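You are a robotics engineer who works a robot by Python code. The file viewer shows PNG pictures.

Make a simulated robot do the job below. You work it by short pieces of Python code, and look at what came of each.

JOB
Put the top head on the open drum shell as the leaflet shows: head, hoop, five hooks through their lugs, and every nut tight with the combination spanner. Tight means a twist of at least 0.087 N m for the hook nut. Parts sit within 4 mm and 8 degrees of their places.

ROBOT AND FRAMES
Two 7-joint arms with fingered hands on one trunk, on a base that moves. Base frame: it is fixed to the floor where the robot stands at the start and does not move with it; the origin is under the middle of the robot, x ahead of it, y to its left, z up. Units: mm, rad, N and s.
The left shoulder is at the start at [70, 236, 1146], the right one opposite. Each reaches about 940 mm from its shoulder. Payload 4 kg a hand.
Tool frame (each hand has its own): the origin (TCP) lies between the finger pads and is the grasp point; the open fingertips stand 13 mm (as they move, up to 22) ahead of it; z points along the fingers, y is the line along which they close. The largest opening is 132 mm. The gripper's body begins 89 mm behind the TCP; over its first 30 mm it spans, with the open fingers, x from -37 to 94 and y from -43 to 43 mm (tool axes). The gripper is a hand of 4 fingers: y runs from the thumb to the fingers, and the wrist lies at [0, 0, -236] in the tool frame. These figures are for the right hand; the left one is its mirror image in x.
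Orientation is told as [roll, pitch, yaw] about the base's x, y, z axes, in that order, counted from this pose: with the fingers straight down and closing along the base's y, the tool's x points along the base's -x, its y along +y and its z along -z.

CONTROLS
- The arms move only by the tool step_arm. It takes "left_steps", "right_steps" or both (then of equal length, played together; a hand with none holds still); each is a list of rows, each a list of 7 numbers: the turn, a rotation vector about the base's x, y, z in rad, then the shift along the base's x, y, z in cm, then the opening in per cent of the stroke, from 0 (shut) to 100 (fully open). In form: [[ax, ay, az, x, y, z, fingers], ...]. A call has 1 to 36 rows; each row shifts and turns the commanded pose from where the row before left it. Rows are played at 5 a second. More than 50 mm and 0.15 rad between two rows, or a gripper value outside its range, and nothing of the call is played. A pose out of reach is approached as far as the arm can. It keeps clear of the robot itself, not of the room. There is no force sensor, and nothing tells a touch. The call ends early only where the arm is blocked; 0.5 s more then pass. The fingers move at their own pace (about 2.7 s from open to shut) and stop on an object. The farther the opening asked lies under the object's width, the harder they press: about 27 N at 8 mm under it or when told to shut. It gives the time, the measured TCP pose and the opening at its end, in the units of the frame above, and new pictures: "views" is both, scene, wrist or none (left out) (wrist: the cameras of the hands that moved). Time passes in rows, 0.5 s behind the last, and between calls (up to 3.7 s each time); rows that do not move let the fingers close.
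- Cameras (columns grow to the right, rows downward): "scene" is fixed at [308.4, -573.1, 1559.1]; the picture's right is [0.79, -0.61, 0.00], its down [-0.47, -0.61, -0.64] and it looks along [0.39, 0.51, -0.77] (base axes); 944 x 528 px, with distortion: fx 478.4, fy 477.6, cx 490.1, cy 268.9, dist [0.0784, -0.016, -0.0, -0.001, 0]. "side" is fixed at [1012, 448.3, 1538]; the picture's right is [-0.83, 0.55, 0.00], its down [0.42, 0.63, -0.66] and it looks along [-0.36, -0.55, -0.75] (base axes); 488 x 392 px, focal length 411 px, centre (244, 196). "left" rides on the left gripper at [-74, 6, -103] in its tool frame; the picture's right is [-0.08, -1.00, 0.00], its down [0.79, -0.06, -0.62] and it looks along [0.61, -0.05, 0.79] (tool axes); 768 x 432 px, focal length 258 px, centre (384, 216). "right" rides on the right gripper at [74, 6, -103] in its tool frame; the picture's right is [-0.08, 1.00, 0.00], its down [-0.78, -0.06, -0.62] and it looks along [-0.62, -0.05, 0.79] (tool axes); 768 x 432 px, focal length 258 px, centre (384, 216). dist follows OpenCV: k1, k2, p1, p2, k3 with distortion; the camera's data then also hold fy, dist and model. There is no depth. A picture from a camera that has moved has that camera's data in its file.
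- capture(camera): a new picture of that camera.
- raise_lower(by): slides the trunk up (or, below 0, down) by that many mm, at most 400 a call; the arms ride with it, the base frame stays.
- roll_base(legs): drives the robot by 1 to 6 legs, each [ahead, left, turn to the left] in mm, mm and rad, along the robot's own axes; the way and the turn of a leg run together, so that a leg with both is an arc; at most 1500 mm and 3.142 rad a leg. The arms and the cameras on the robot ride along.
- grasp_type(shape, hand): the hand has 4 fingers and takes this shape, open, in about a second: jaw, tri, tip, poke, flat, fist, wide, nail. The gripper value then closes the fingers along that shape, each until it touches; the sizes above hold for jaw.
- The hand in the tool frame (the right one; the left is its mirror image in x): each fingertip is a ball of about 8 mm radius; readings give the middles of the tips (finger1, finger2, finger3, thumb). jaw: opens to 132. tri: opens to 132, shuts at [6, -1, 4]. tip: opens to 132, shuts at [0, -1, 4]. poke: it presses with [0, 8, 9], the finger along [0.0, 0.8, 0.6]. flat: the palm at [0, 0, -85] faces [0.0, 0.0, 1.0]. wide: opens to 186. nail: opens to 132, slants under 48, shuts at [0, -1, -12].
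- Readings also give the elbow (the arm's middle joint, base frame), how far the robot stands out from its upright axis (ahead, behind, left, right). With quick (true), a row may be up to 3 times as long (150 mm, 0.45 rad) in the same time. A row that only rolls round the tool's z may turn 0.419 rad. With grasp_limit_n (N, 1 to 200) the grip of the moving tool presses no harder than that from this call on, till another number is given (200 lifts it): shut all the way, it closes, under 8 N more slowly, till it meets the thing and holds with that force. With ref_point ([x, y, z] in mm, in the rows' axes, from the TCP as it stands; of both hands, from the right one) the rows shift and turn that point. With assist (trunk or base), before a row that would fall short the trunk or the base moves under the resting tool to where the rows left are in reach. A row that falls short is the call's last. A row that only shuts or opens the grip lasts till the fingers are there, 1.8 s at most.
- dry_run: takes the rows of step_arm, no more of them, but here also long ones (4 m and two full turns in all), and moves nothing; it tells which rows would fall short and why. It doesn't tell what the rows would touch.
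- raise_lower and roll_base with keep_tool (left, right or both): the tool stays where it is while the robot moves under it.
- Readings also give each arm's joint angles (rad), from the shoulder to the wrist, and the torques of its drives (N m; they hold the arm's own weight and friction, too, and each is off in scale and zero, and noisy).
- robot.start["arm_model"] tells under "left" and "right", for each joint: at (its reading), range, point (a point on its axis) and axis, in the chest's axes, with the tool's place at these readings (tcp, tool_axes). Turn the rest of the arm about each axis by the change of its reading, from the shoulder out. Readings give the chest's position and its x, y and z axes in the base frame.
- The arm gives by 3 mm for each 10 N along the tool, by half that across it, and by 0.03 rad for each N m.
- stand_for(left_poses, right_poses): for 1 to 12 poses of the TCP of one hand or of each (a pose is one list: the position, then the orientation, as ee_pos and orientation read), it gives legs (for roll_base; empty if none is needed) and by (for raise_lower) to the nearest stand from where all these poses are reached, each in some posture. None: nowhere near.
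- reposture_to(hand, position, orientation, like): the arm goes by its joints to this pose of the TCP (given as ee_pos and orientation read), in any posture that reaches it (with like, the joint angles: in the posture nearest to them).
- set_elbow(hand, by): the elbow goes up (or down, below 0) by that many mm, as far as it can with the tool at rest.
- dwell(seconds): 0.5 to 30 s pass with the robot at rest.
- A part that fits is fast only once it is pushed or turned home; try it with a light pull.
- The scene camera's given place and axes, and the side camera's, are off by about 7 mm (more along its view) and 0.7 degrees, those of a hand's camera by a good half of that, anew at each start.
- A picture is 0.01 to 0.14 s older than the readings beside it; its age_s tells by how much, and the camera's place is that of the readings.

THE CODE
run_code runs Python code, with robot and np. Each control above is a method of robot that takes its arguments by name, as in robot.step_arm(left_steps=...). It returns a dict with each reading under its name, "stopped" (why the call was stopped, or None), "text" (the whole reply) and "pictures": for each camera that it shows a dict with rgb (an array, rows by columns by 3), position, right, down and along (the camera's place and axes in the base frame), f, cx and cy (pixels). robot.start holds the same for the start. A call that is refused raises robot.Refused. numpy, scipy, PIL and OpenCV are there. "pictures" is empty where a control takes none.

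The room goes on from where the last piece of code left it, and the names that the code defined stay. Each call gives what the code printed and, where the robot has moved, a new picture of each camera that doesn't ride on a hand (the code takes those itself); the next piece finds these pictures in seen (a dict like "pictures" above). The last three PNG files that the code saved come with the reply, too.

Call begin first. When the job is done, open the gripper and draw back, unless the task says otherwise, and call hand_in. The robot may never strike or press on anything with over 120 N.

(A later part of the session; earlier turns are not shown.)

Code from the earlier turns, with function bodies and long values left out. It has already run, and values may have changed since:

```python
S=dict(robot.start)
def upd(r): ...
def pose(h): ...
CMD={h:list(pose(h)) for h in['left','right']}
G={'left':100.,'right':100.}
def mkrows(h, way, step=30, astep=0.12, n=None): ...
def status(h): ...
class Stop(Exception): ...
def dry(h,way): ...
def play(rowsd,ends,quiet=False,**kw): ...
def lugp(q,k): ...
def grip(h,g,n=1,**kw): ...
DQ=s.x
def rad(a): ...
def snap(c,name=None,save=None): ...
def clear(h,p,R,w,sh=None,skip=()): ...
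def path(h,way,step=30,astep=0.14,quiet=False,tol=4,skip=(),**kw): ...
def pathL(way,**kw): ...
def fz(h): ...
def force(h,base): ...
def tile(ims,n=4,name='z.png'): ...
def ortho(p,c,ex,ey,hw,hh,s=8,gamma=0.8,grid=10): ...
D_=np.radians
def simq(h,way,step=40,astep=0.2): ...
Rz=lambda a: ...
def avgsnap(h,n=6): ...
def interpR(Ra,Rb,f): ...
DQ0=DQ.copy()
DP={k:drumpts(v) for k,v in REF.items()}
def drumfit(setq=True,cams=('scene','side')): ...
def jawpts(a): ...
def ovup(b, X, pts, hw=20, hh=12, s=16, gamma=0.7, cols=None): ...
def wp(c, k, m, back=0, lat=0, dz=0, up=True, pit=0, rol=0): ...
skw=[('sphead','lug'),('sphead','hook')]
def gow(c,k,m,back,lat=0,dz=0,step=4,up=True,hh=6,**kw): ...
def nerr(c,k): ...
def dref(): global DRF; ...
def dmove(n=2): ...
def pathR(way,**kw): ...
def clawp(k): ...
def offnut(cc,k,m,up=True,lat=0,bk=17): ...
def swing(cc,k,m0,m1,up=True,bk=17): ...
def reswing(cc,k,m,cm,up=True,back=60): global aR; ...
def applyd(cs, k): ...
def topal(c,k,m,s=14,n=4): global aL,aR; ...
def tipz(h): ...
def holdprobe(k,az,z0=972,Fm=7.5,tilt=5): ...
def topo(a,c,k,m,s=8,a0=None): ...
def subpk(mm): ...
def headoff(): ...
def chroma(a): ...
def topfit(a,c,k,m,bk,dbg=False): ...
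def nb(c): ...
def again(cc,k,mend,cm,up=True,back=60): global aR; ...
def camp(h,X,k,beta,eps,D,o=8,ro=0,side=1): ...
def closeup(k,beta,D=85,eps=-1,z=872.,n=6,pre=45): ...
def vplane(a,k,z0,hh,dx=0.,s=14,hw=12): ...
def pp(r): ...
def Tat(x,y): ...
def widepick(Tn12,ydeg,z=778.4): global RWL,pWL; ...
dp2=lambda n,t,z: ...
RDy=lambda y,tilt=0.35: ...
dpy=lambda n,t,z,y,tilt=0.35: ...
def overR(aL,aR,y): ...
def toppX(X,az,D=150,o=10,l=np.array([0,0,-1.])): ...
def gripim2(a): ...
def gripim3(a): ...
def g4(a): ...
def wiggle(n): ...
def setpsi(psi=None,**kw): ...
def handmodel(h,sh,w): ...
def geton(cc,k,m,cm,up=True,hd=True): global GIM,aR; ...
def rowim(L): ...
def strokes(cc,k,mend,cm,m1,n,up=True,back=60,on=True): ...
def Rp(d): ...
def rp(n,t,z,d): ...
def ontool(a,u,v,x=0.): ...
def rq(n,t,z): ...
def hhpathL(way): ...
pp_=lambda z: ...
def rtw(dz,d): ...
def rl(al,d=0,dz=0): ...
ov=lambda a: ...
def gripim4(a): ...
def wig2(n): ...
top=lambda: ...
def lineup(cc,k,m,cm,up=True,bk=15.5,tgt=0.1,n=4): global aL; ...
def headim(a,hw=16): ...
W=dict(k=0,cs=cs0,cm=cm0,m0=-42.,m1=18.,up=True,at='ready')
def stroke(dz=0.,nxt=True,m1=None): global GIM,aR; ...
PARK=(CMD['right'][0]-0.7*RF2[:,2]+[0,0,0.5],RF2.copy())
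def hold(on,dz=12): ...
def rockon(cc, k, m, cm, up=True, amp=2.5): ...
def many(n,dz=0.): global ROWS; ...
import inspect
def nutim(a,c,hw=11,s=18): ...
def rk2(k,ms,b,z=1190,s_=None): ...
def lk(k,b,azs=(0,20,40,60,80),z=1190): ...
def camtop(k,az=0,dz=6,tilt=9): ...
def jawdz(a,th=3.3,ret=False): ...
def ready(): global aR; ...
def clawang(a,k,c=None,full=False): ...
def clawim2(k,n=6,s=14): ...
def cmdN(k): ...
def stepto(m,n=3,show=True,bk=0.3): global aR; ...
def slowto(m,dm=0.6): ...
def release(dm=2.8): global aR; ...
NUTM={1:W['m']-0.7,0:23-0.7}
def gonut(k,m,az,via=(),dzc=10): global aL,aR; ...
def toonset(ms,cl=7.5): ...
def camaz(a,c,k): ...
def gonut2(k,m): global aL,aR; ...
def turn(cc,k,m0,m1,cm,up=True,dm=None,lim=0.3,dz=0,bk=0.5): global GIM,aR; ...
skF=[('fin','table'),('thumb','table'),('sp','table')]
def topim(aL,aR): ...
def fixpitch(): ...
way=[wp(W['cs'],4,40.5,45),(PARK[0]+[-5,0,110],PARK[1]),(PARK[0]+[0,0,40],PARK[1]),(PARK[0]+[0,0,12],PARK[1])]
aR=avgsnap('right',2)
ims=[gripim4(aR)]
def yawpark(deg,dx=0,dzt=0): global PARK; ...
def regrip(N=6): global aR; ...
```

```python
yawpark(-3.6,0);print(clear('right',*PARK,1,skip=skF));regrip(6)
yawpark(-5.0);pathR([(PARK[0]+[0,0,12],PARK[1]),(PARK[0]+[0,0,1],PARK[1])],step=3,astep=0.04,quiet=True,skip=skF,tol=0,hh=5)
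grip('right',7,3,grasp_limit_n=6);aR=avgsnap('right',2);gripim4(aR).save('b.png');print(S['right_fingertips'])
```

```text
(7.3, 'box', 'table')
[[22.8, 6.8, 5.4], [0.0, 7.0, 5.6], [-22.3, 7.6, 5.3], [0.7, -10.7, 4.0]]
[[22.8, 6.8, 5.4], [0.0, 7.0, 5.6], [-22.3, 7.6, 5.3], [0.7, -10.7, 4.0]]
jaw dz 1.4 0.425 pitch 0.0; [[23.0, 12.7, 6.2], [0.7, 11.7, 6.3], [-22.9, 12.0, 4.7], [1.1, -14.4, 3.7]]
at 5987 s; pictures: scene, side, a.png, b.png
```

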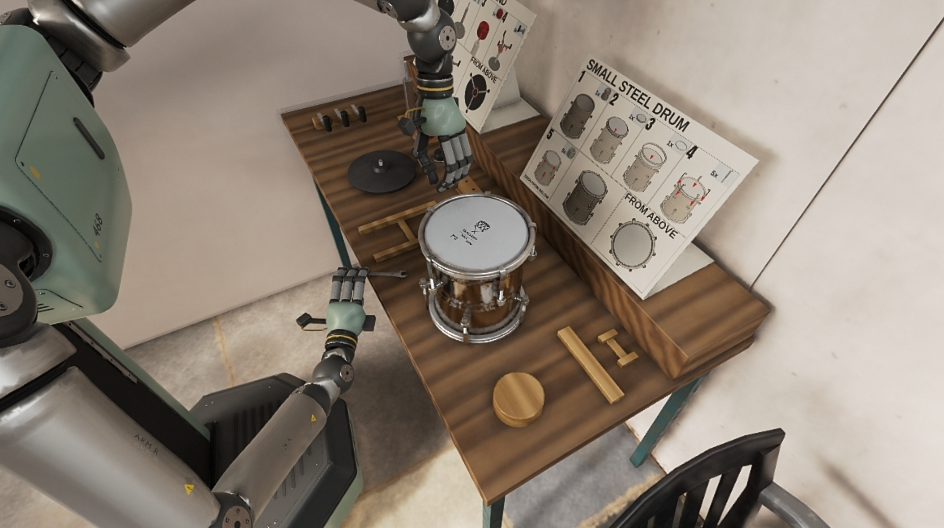

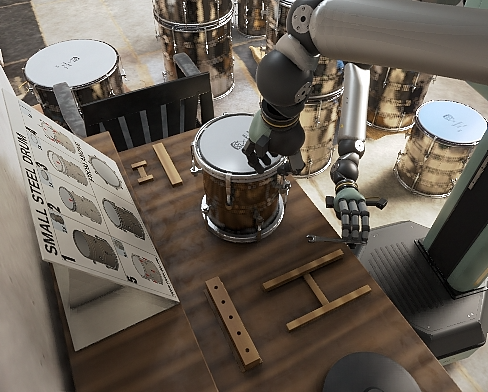

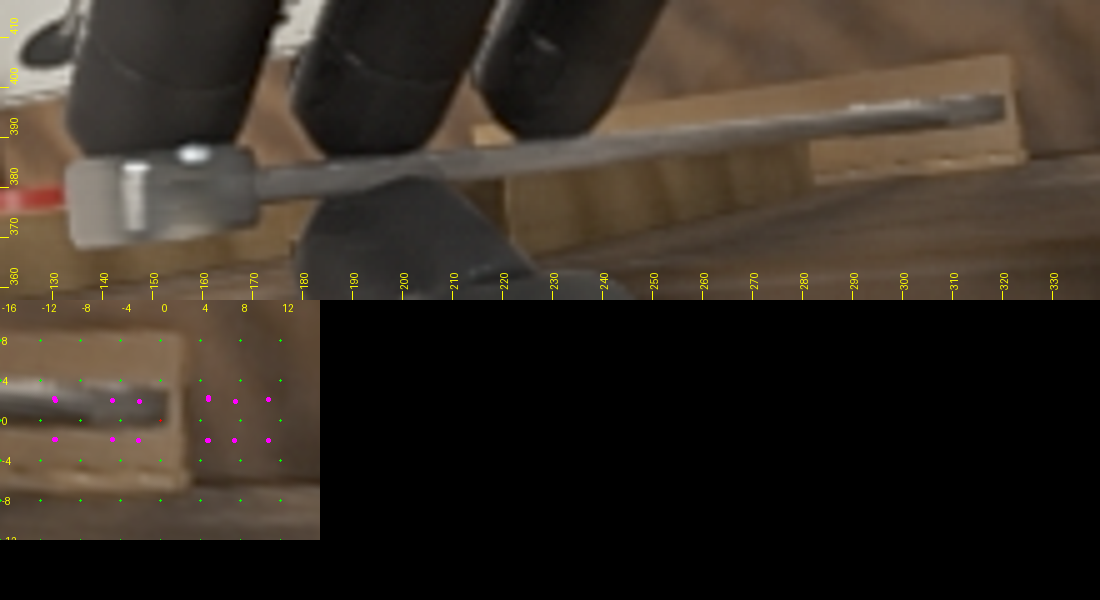

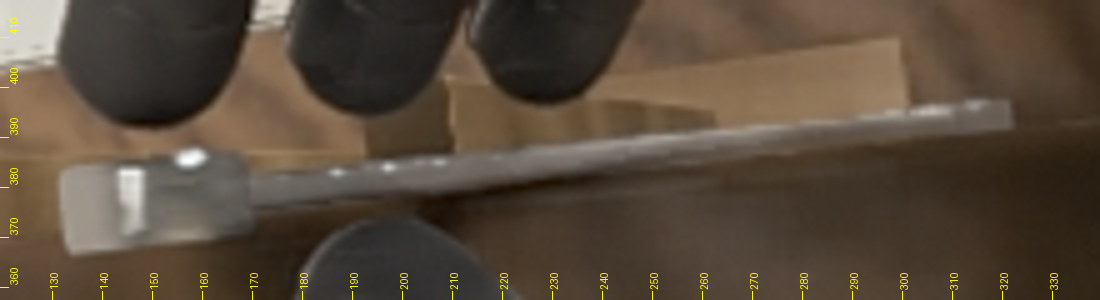

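```python
yawpark(5.5,0.3,0.5);regrip(6)
```

```text
[[23.4, 7.0, 5.1], [-0.4, 7.7, 5.5], [-22.3, 8.3, 6.5], [-0.7, -10.6, 2.6]]
[[23.4, 7.0, 5.1], [-0.5, 7.4, 4.3], [-22.5, 8.4, 4.3], [-0.7, -10.6, 2.6]]
jaw dz 0.6 0.44 pitch 0.0;
at 5991 s; pictures: scene, side, a.png
```

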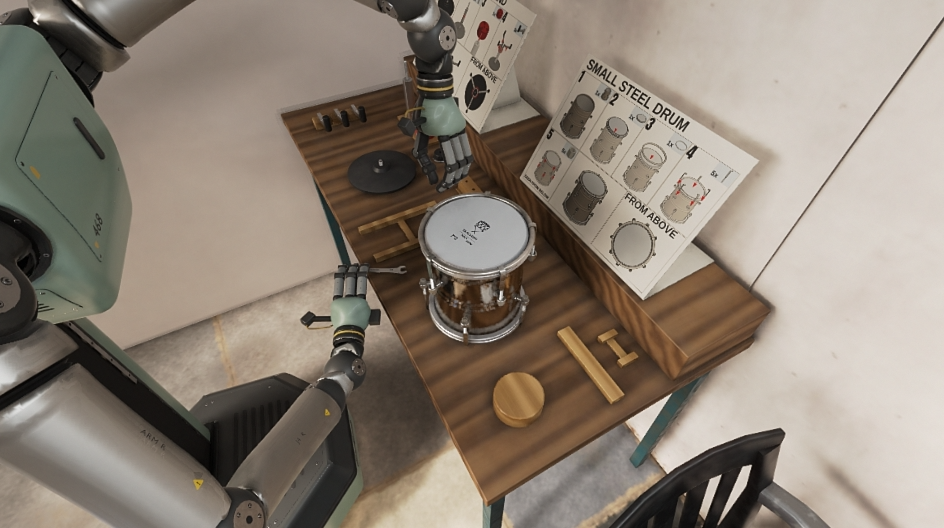

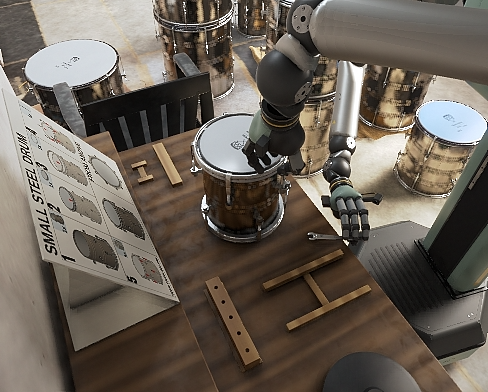

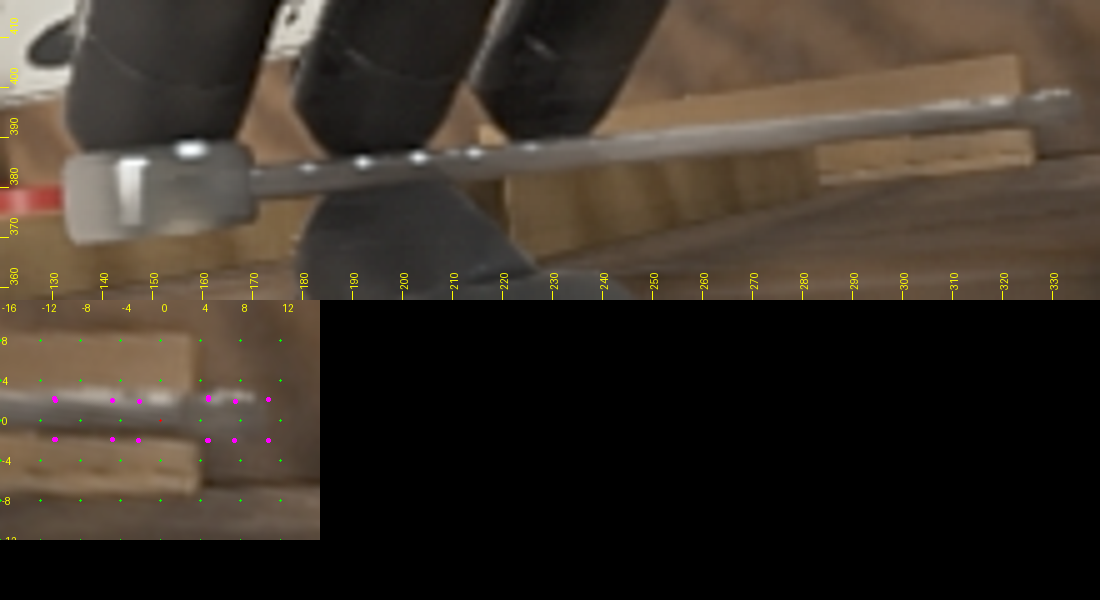

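```python
setpsi(pitch=-0.28);W['cs'],W['cm']=applyd([W['cs'],W['cm']],4);c4=np.r_[lugp(DQ,4)[:2],875.3]
pathR([(PARK[0]+[0,0,40],PARK[1]),(PARK[0]+[-5,0,115],interpR(wp(c4,4,-19,50)[1],PARK[1],0.8)),wp(c4,4,-12,55),wp(c4,4,-19,35)],step=30,quiet=True,skip=skF+skw,tol=3,hh=5)
gonut2(4,-19);W['m1']=42.;W['n']=5;print(S['right_fingertips']);W['cs'][2]-=1.0
many(2)
```

```text
(array([-1.91, 22.34]), array([ 0., -2.]), np.float64(0.076), np.float64(0.06))
top [-0.8  15.29]; top [-0.35 15.56]; jaw dz -1.2 0.72 pitch 0.28; claw (7.5, 5.75) -0.7 cs [-2.9 -2.4  0. ]
[[23.4, 7.0, 5.1], [-0.5, 7.4, 4.3], [-22.9, 7.2, 5.1], [-0.7, -10.6, 2.6]]
rock: drum gave [-0.  0.] [0. 0.]
DRUM MOVES [(27, [-0.02, 0.0, -0.01]), (32, [0.01, 0.01, 0.02]), (37, [-0.3, 0.39, 0.31])]
37.0 m 36.9 back 2.2 lat 1.3 dz -0.4 drum [-0.33  0.39  0.33] claw (6.0, 5.75) -1.2 -8.0
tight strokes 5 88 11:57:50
at 6013 s; pictures: scene, side, a.png, z.png
```

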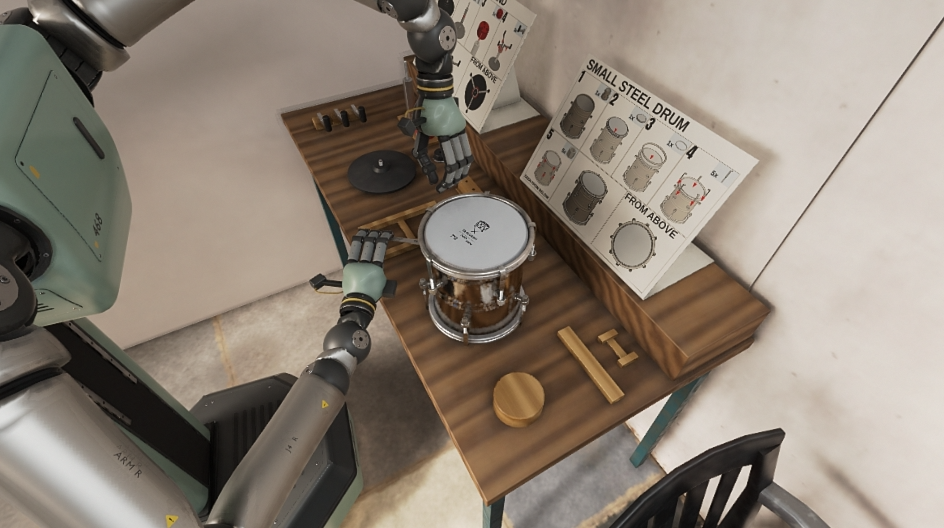

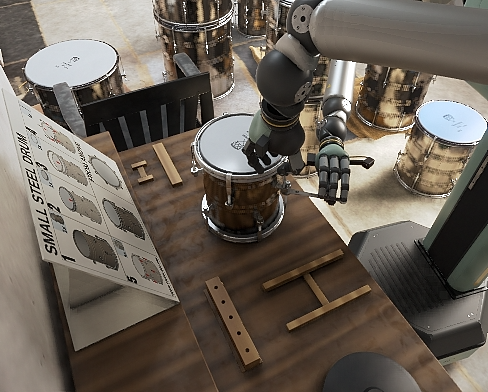

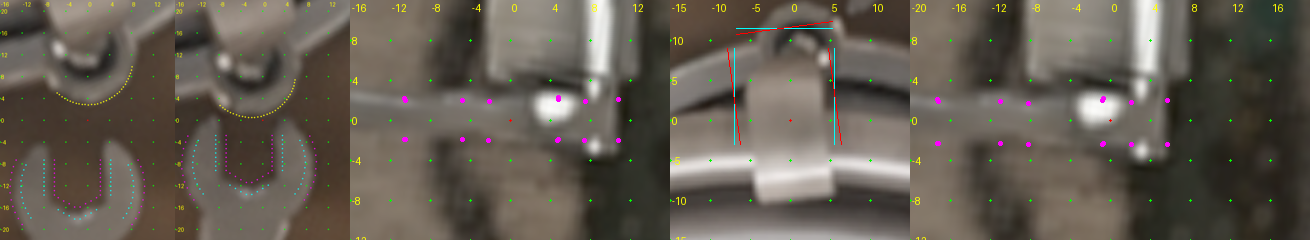

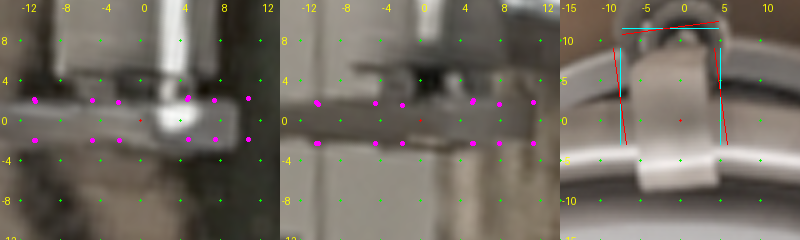

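```python
ims=[];d0=dmove(2);gripim4(avgsnap('right',2)).save('b.png')
def stepto(m,n=3,show=True,bk=0.3):
    global aR
    k=W['k']
    pathR([wp(W['cs'],k,x,bk) for x in np.linspace(W['m'],m,max(2,int(abs(m-W['m'])/3)+1))[1:]],step=10,astep=0.09,quiet=True,skip=skw,tol=2,hh=6);W['m']=m
    aR=snap('right');t,x,ci=clawim2(k,n,8);d=dmove(1);print(round(m,1),t,x,d,nerr(W['cm'],k),S['right_fingertips'][1][1],S['right_fingertips'][3][1])
    if show:ims.append(rowim([ci,headim(aR,14)]))
    return np.mean(t) if abs(t[0]-t[1])<3 else t[0],d
c_,d=stepto(39.5,bk=0.5);e=d-d0
if e[2]<0.2 and np.hypot(*e[:2])<0.5 and c_<7.5:c_,d=stepto(42,bk=0.5);e=d-d0
print(e)
if e[2]>=0.2 or np.hypot(*e[:2])>=0.5:ims+=release(3.5)
else:W['m']-=3;gow(W['cs'],4,W['m'],0.5)
tile(ims,2,'a.png')
```

```text
39.5 (5.25, 5.25) -1.2 [-0.35  0.36  0.34] m 39.4 back 3.6 lat 1.4 dz -0.9 4.7 -8.0
42 (5.5, 5.5) -1.2 [-0.35  0.37  0.34] m 41.9 back 2.2 lat 2.6 dz -0.8 4.7 -8.0
[-0.01  0.02  0.01]
at 6015 s; pictures: scene, side, b.png, a.png
```

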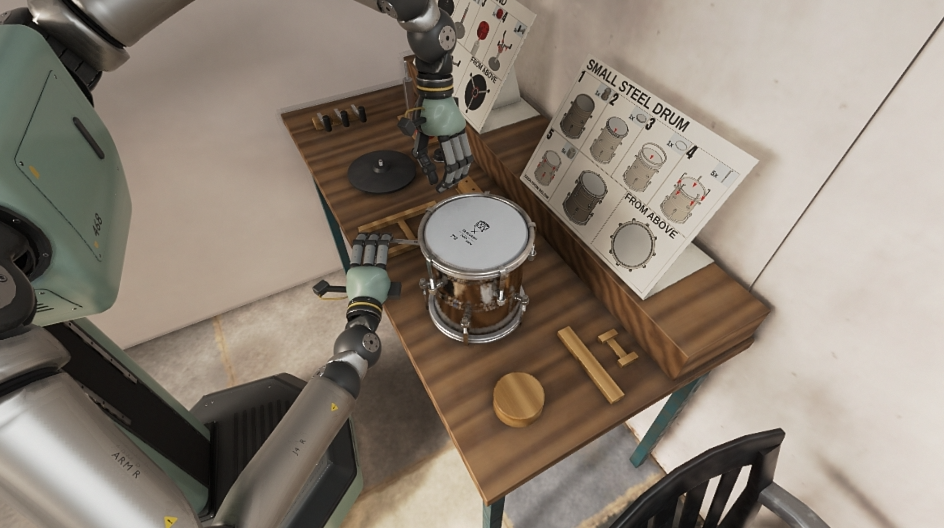

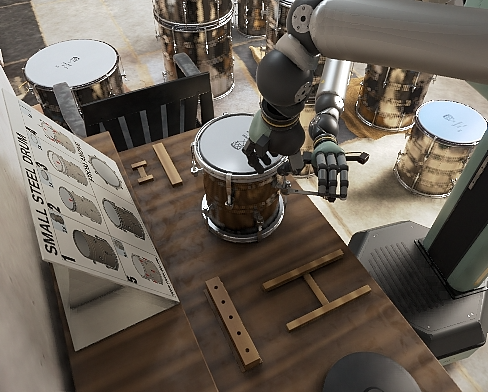

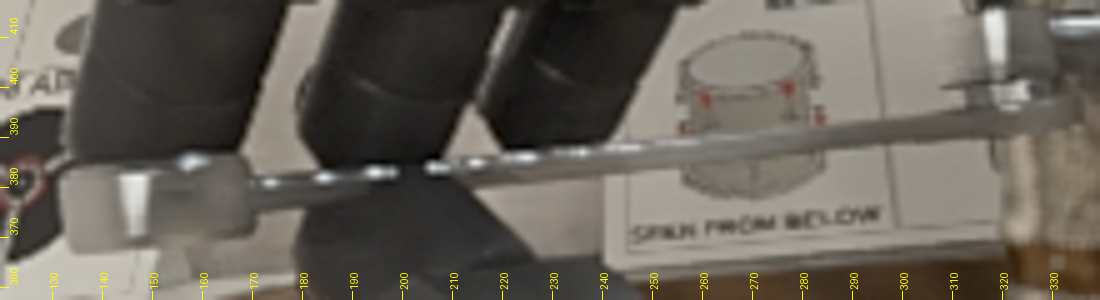

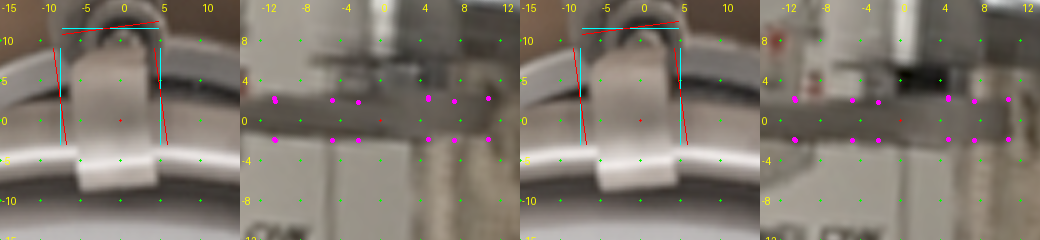

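```python
pathL([(CMD['left'][0]+[0,0,14],CMD['left'][1],None)],quiet=True);ims=[]
print([(m,clear('right',*wp(W['cs'],4,m,0),1,skip=skw+[('sp','')])) for m in(45,52,58,64)],dry('right',[wp(W['cs'],4,m,0) for m in(45,52,58)])[:40])
try:res=toonset(np.arange(43.5,59,2.5));print(res)
finally:tile(ims[-6:],3,'a.png')
W['mon']=W['m'];W['m']-=3;gow(W['cs'],4,W['m'],0.5);gripim4(avgsnap('right',2)).save('b.png')
```

```text
hand-hand (124.8, 'thumbtip', 'sphead')
[(45, (23.8, 'box', 'lug0')), (52, (12.8, 'box', 'lug0')), (58, (6.5, 'box', 'lug0')), (64, (4.9, 'box', 'lug0'))] every row is in reach
right fingertips a
43.5 (5.75, 5.0) -2.4 [-0.41  0.42  0.37] m 43.7 back 1.8 lat 0.6 dz 0.1 4.7 -8.0
46.0 (5.25, 4.75) -2.3 [-0.41  0.42  0.38] m 46.2 back 1.9 lat 0.7 dz -1.3 4.7 -8.0
48.5 (5.75, 5.0) -2.4 [-0.41  0.44  0.37] m 48.1 back 1.8 lat 1.2 dz -2.2 4.7 -8.0
51.0 (5.5, 3.0) -2.4 [-0.4   0.43  0.36] m 50.9 back 2.0 lat 1.5 dz -1.0 4.7 -8.0
53.5 (5.5, 3.0) -2.4 [-0.39  0.44  0.37] m 53.3 back 2.6 lat 2.0 dz -0.9 4.7 -8.0
56.0 (5.5, 2.75) -2.4 [-0.37  0.43  0.36] m 55.9 back 2.1 lat 1.1 dz -0.9 4.7 -8.0
58.5 (5.25, 2.75) -2.4 [-0.38  0.42  0.34] m 58.3 back 2.2 lat 1.1 dz -0.5 4.7 -8.0
False
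at 6021 s; pictures: scene, side, a.png, b.png
```

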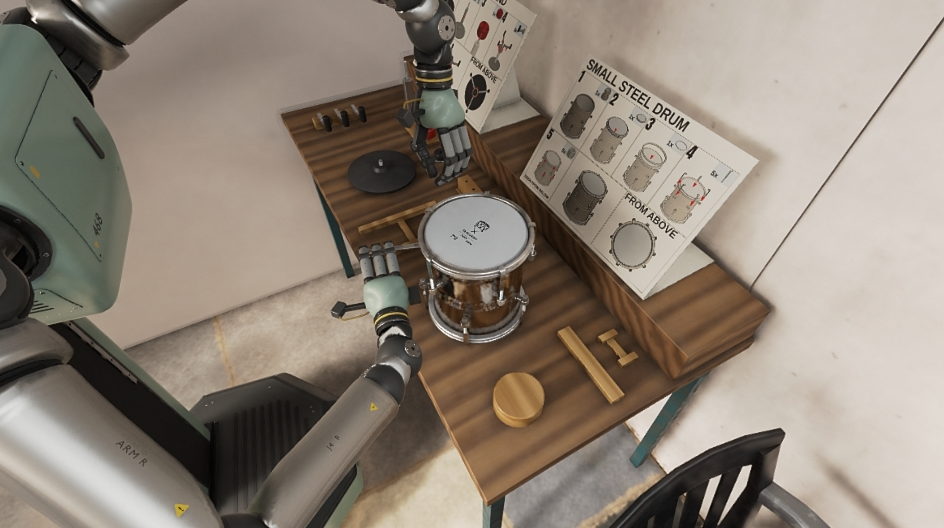

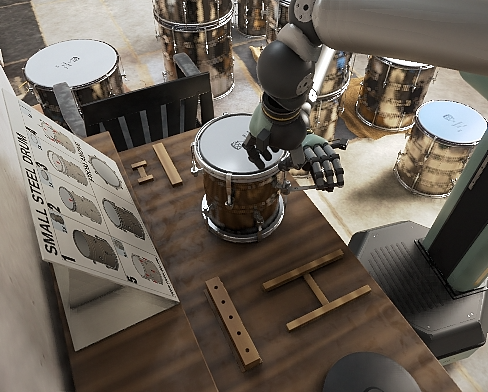

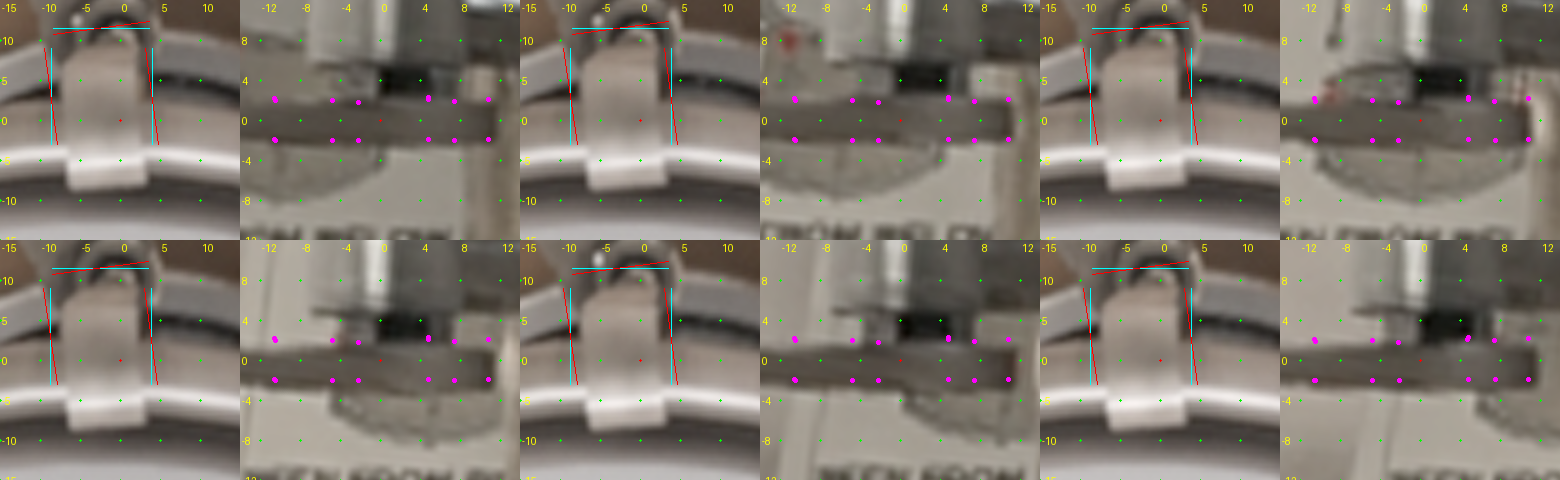

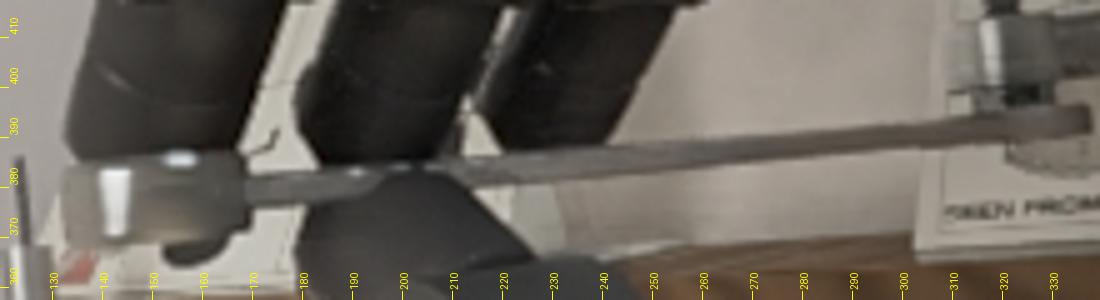

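```python
W['cs'],W['cm']=applyd([W['cs'],W['cm']],4);offnut(W['cs'],4,56.5);W['m0']=-3.;swing(W['cs'],4,56.5,W['m0']);ROWS=[];g=ready();rowim(g).save('a.png');print(dmove(1))
def turn(cc,k,m0,m1,cm,up=True,dm=None,lim=0.3,dz=0,bk=0.5):
    global aR,GIM
    dm=dm or (10. if W.get('n',0)<3 else 5.);stop=False;ms=list(np.arange(m0+dm,m1-2,dm))+[m1];log=[];mp=m0;dp_=np.r_[DRF['x'][:2],np.degrees(DRF['x'][2]/100)];d0=dp_;sus=0
    go=lambda a,b,n:pathR([wp(cc,k,x,bk,0,dz,up=up) for x in np.linspace(a,b,n)[1:]],step=10,astep=0.08,quiet=True,skip=skw,tol=2,hh=6)
    while mp<m1-0.5 or (sus and mp<m1+4):
        m=mp+2.5 if sus else (mp+dm if mp+dm<m1-2 else m1);go(mp,m,4 if m-mp>9 else 3 if m-mp>3 else 2);mp=m
        D=dmove(1);d=np.round(D-dp_,2);dp_=D;mov=d[2]>0.22 or np.hypot(*d[:2])>0.7;log.append((round(m),d.tolist()))
        stop=(mov and sus>0) or d[2]>0.75 or np.hypot(*d[:2])>2.2 or np.hypot(*(D-d0)[:2])>3.5;sus=2 if mov else max(sus-1,0)
        if stop:print('DRUM MOVES',log[-4:]);break
    aR=snap('right');t,x,ci=clawim2(k,3,8);GIM+=[ovup(aR,cm,jawpts(aR),14,12,10),ci];gap=S['right_fingertips'][1][1]-S['right_fingertips'][3][1]
    print(round(m,1),nerr(cm,k),'drum',np.round(D-d0,2),'claw',t,x,'gap',round(gap,1))
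    if stop:W['mon']=m;m-=3;gow(cc,k,m,bk)
    if gap<11.3:W['m']=m;print('PADS SINK');raise Stop()
    return m,stop
many(2)
```

```text
top [-0.37 14.12]; jaw dz -0.8 0.531 pitch 0.65; [-1.14  0.76  0.72]
rock: drum gave [-0.1  0.2] [-0.1  0.3]
42.0 m 41.8 back 1.5 lat -0.3 dz -0.4 drum [-0.02 -0.09  0.05] claw (2.5, 1.5) -4.9 gap 12.2
top [-4.05 15.76]; top [ 0.49 14.96]; jaw dz 1.0 0.63 pitch 0.18; rock: drum gave [-0.9  2.5] [0.2 4.1]
DRUM MOVES [(-13, [-3.12, 1.98, 3.29])]
-13.0 m -13.0 back 0.1 lat 1.9 dz -1.3 drum [-3.12  1.98  3.29] claw (0.0, 4.75) -2.8 gap 13.7
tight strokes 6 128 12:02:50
at 6057 s; pictures: scene, side, a.png, z.png
```

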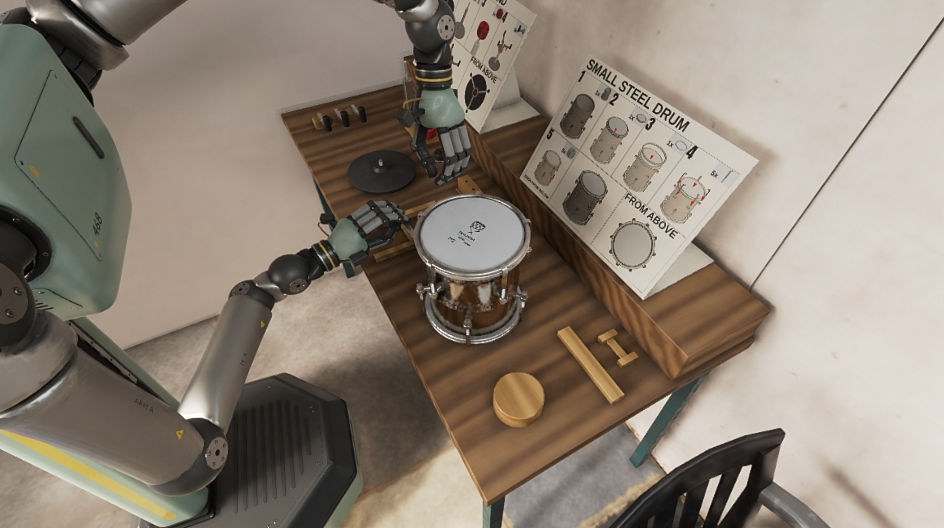

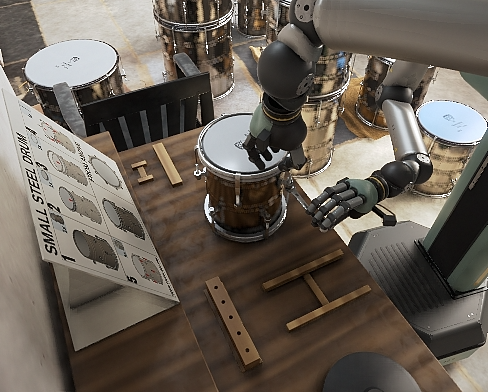

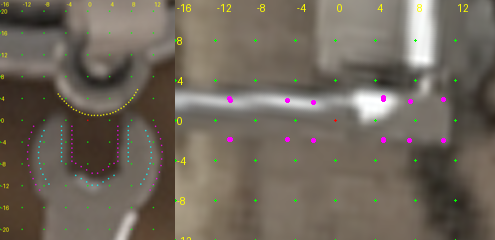

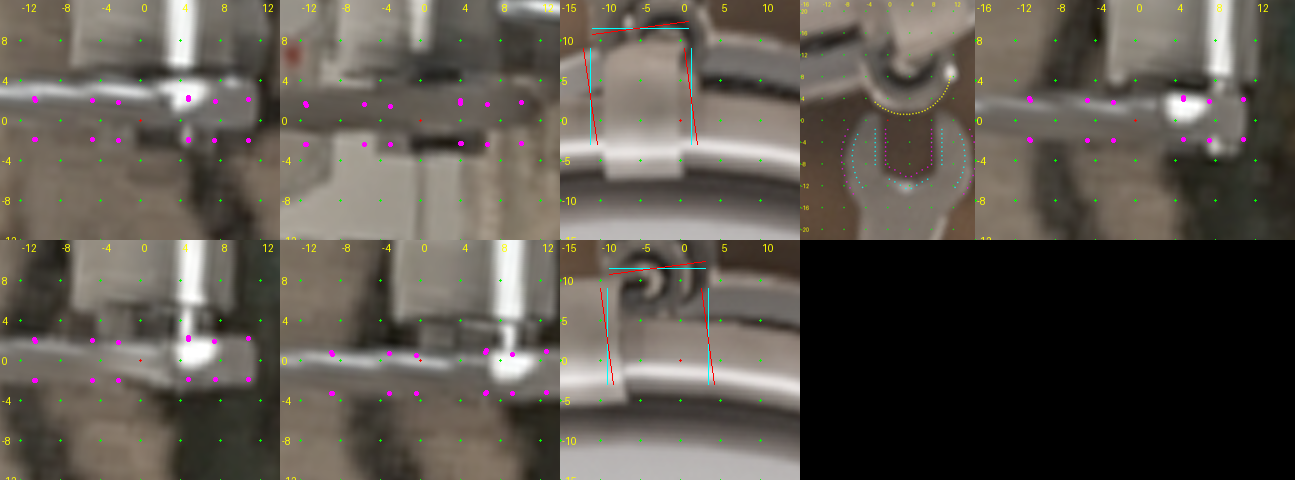

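```python
print(dmove(3),dmove(3));cs_old=W['cs'].copy();x=DRF['x'].copy();W['cs'],W['cm']=applyd([W['cs'],W['cm']],4);print(W['cs']-cs_old,cmdN(4),W['m']);drumfit(setq=False);print(DQ[:2]-DQ0[:2],np.degrees(DQ[4]-DQ0[4]))
aR=avgsnap('right',3);t,x,im=clawim2(4);print(t,x,nerr(W['cm'],4),S['right_fingertips']);tile([im,headim(aR)],2,'a.png');gripim4(aR).save('b.png')
```

```text
[-3.11  2.    3.29] [-3.11  1.99  3.28]
[-8.368 -1.158  0.   ] (array([605.598,   6.687, 874.3  ]), np.float64(-19.278442164335672)) -16.0
drum shift [  0.3 -23. ] deg 23.16 cost 5.212 [array([  0.5, -22.9,  40.2]), array([  1.3, -26.8,  43.5])]
[ -0.702 -22.73 ] 21.99810173885428
(1.0, -2.0) -4.7 m -19.2 back -0.5 lat -6.9 dz -1.3 [[22.6, 6.1, 5.3], [-0.4, 5.4, 5.4], [-22.1, 5.5, 4.2], [-0.1, -8.3, 3.2]]
at 6057 s; pictures: a.png, b.png
```

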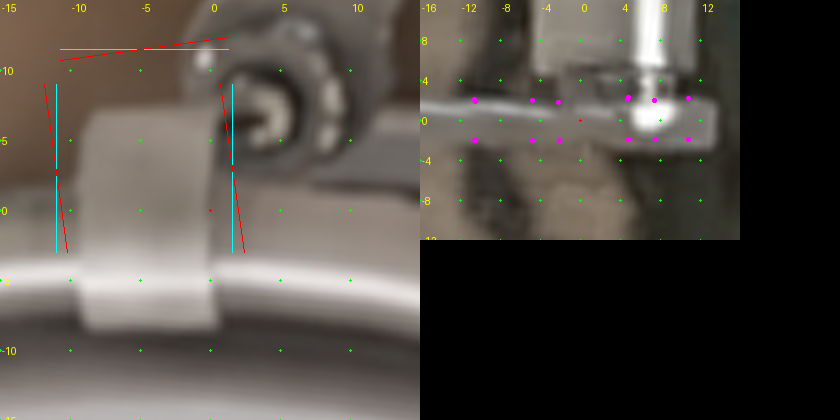

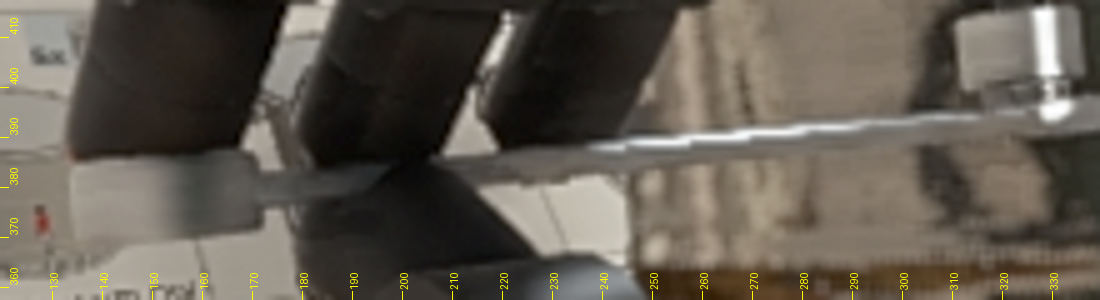

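```python
DQ[4]+=D_(0.8);setpsi(-5.6);Nc,mc=cmdN(4);W['cs']=Nc;W['cm']=np.r_[Nc[:2],875.7];W['m']=mc;print(mc);dref();ims=[]
p_,R_=camtop(4,20,dz=22);pathL([(p_,R_,None)],quiet=True)
dp_=dmove(1);n=0
for i in range(8):
    c_,d=stepto(W['m']+2.5,n=3,bk=0.0);e=d-dp_;dp_=d;n+=e[2]>0.25
    if n>=2 or c_>6.5:break
W['m']-=3;gow(W['cs'],4,W['m'],0);tile(ims,3,'a.png');gripim4(avgsnap('right',2)).save('b.png')
```

```text
-21.578442164335627
hand-hand (100.8, 'thumbtip', 'findist')
-19.1 (0.5, -0.25) -3.0 [-0.    0.01 -0.  ] m -19.3 back 0.2 lat 1.9 dz -0.5 5.4 -8.3
-16.6 (0.75, 0.0) -4.1 [-0.33  0.44  0.4 ] m -16.8 back 1.0 lat 2.3 dz -0.9 5.4 -8.3
-14.1 (2.75, 1.5) -5.8 [-0.97  1.25  1.23] m -14.4 back 0.0 lat 1.9 dz -0.8 5.4 -8.3
at 6060 s; pictures: scene, side, a.png, b.png
```

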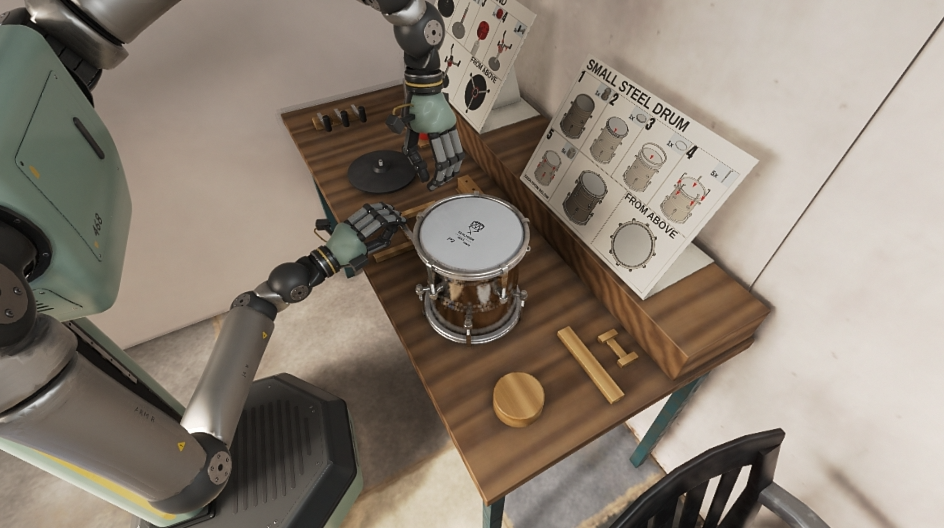

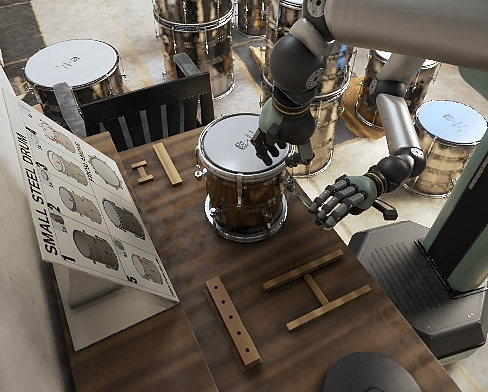

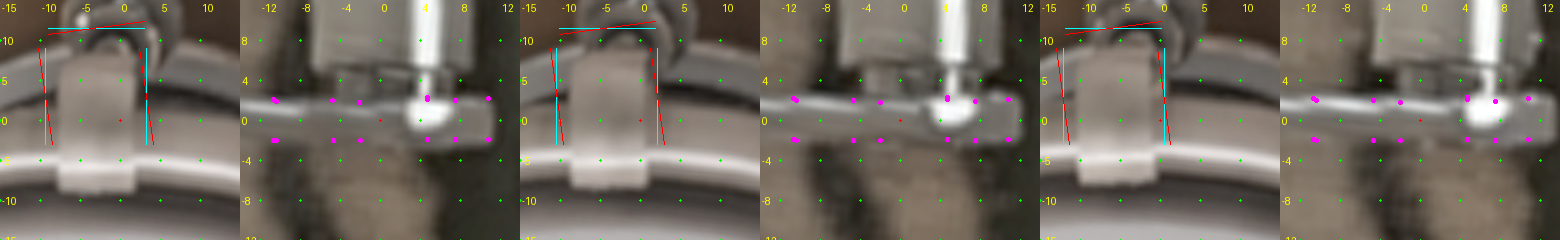

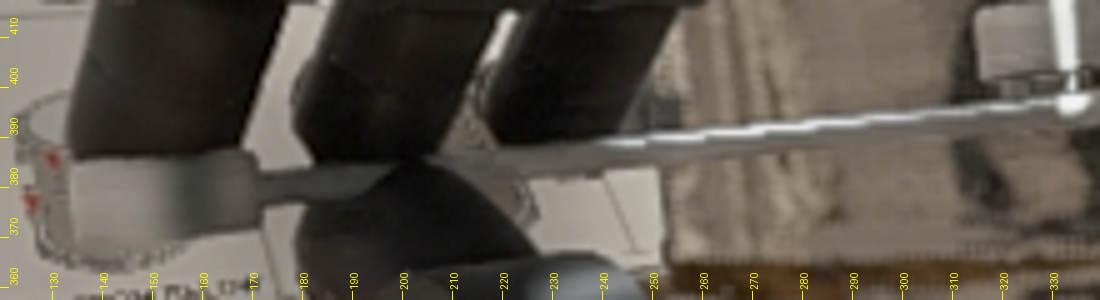

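```python
g=release(1.0);NUTM[4]=W['m'];W['cs'],W['cm']=applyd([W['cs'],W['cm']],4);print(DQ,W['at'])
if W['at']=='off':
    yawpark(-2.0)
    way=[wp(W['cs'],4,-12,50),(PARK[0]+[-5,0,110],interpR(CMD['right'][1],PARK[1],0.8)),(PARK[0]+[0,0,40],PARK[1]),(PARK[0]+[0,0,12],PARK[1])]
    pathR(way,step=30,quiet=True,skip=skF+skw,tol=3,hh=5);pathR([(PARK[0]+[0,0,1],PARK[1])],step=3,quiet=True,skip=skF,tol=0,hh=5);aR=avgsnap('right',2);g.append(gripim4(aR));print(S['right_fingertips'])
tile(g,1,'a.png')
```

```text
2.3 0.0; 4.5 0.0; 7 0.0; 10 0.0; 15.5 0.0; released True m -19.3 claw (2.5, 0.75) -3.4 [-0.1, -8.3, 3.2]
[654.043 -84.051 890.1   106.2     3.365 960.441  87.77 ] off
[[23.0, 5.0, 5.0], [0.6, 5.1, 6.5], [-23.6, 4.8, 4.9], [-0.1, -8.3, 3.2]]
at 6070 s; pictures: scene, side, a.png
```

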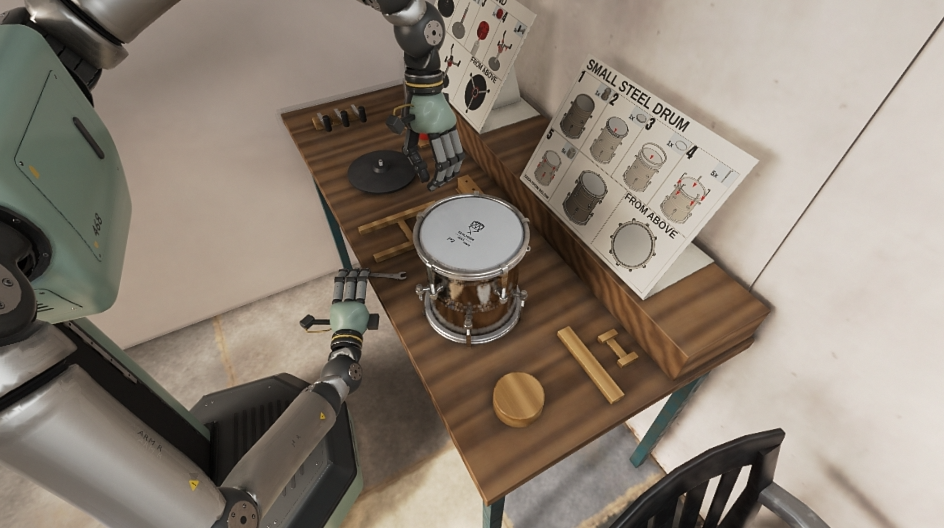

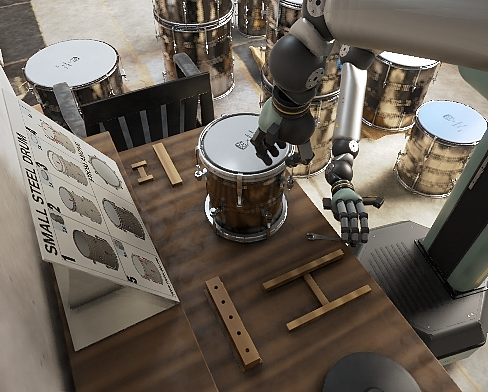

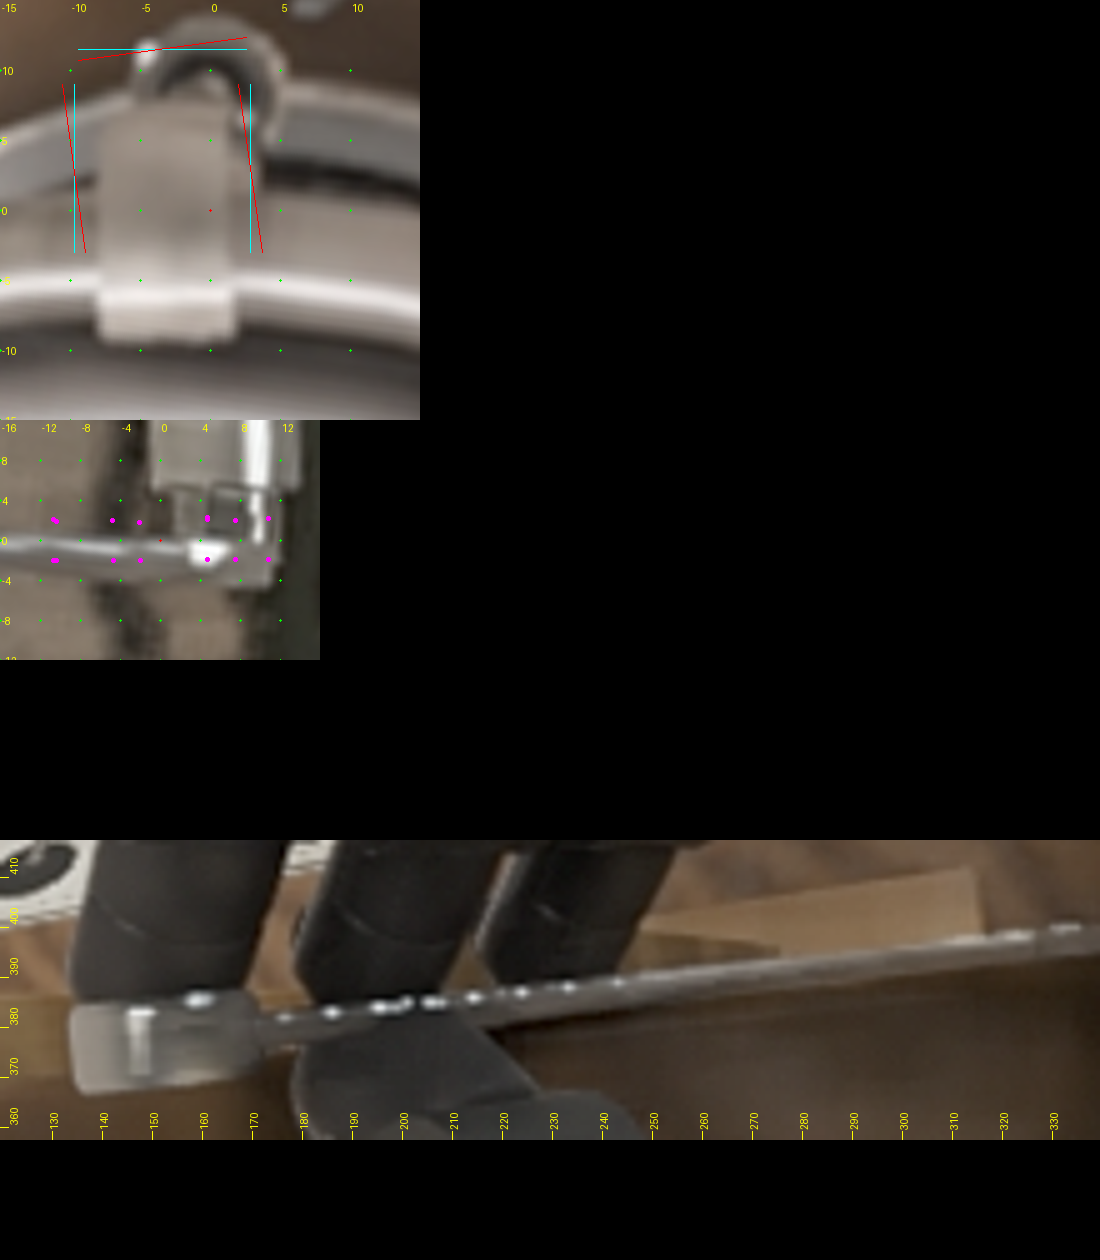

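```python
grip('right',12,3,grasp_limit_n=9);aP=avgsnap('right',3);gripim4(aP).save('a.png')
def down(az):x=rad(D_(az));z=np.array([0,0,-1.]);return np.c_[x,np.cross(z,x),z]
cD=np.r_[DQ[:2],0]
w=[(cD+[0,0,1020],down(10),100),(cD+[0,0,1020],down(-50),100),(cD+[0,0,970],down(-50),100),(cD+[0,0,970],down(15),100)];print(dry('left',w),simq('left',w))
print({k:(v.shape,np.round(v.min(0)),np.round(v.max(0))) for k,v in DP.items()})
```

```text
every row is in reach
left fingertips at the last pose, as now bent (base frame): [[636.0, -107.0, 965.0], [658.0, -101.0, 965.0], [680.0, -94.0, 965.0], [649.0, -69.0, 966.0]] ((0.07, 2, 2), (77, 'shell', 24), array([ 2.  , -0.3 , -2.3 ,  0.85, -1.16,  0.86,  1.75]))
{'scene': ((6385, 3), array([ 543., -174.,  742.]), array([760.,  41., 964.])), 'side': ((6385, 3), array([ 552., -167.,  742.]), array([768.,  49., 964.]))}
at 6071 s; pictures: scene, side, a.png
```

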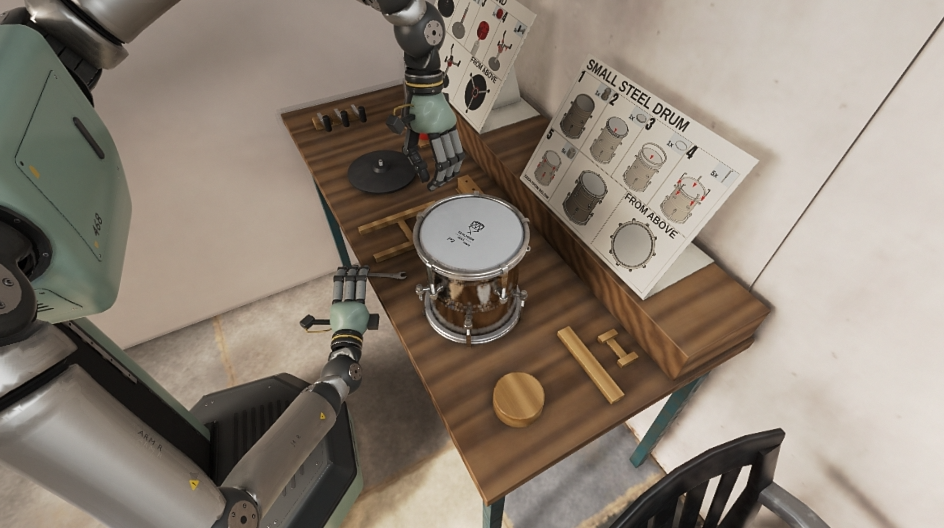

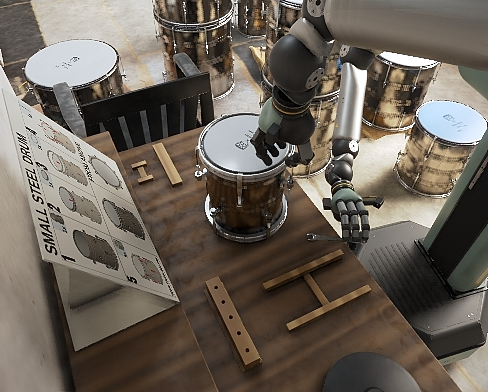

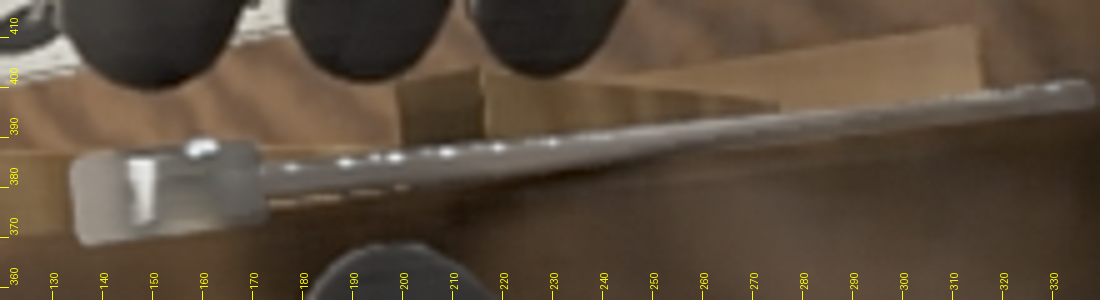

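```python
cD=np.r_[DQ[:2]+[-0.5,-2.5],0];skT=[('fin','hoop'),('fin','shell'),('thumb','hoop'),('thumb','shell'),('fin','head'),('thumb','head')]
pathL([(CMD['left'][0]+[0,0,20],CMD['left'][1],96),(cD+[0,0,1020],down(-10),96),(cD+[0,0,990],down(-30),96)],quiet=True,grasp_limit_n=200);grip('left',96,3);print(S['left_fingertips']);dref()
def turnim(a):return ortho(a,np.r_[DQ[:2],963],np.array([0,-1.,0]),np.array([1.,0,0]),125,125,s=2,grid=25,gamma=0.8)
base=fz('left')[1]
for z in(979,976,973,970):
    path('left',[(cD+[0,0,z],down(-30))],step=4,quiet=True,skip=skT,tol=0);snap('left');print(z,np.round(pose('left')[0]-CMD['left'][0],1),force('left',base))
i0=turnim(avgsnap('scene',1))
path('left',[(cD+[0,0,970],down(-15))],astep=0.05,quiet=True,skip=skT,tol=0);print(status('left'),force('left',base),S['left_fingertips'])
tile([i0,turnim(avgsnap('scene',1))],2,'a.png')
```

```text
hand-hand (246.5, 'thumbtip', 'fin')
[[-22.4, 72.7, 5.9], [0.4, 70.5, 6.1], [22.5, 71.0, 6.0], [-0.3, -72.7, 3.6]]
979 [ 0.3 -1.  -1. ] [ 2.5 -0.5 -1.2]
976 [-0.9 -0.8  0.2] [ 2.5 -0.7  0.5]
973 [ 0.2 -2.8  3.3] [1.3 1.4 7.1]
970 [-0.5 -1.8  5.4] [ 2.1  0.6 11.7]
left p=[652.2 -89.6 975.8] o=[ 0.008 -0.001  2.859] w=127.4 err=[-1.3 -3.   5.8] aerr=[-0.007  0.003 -0.021] q=[ 2.04 -0.3  -2.34  0.9  -1.07  0.9   1.28] [ 2.4  0.3 11.3] [[-22.3, 71.9, 4.5], [-0.5, 71.8, 5.5], [23.2, 72.0, 4.4], [0.5, -72.8, 3.4]]
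at 6079 s; pictures: scene, side, a.png
```

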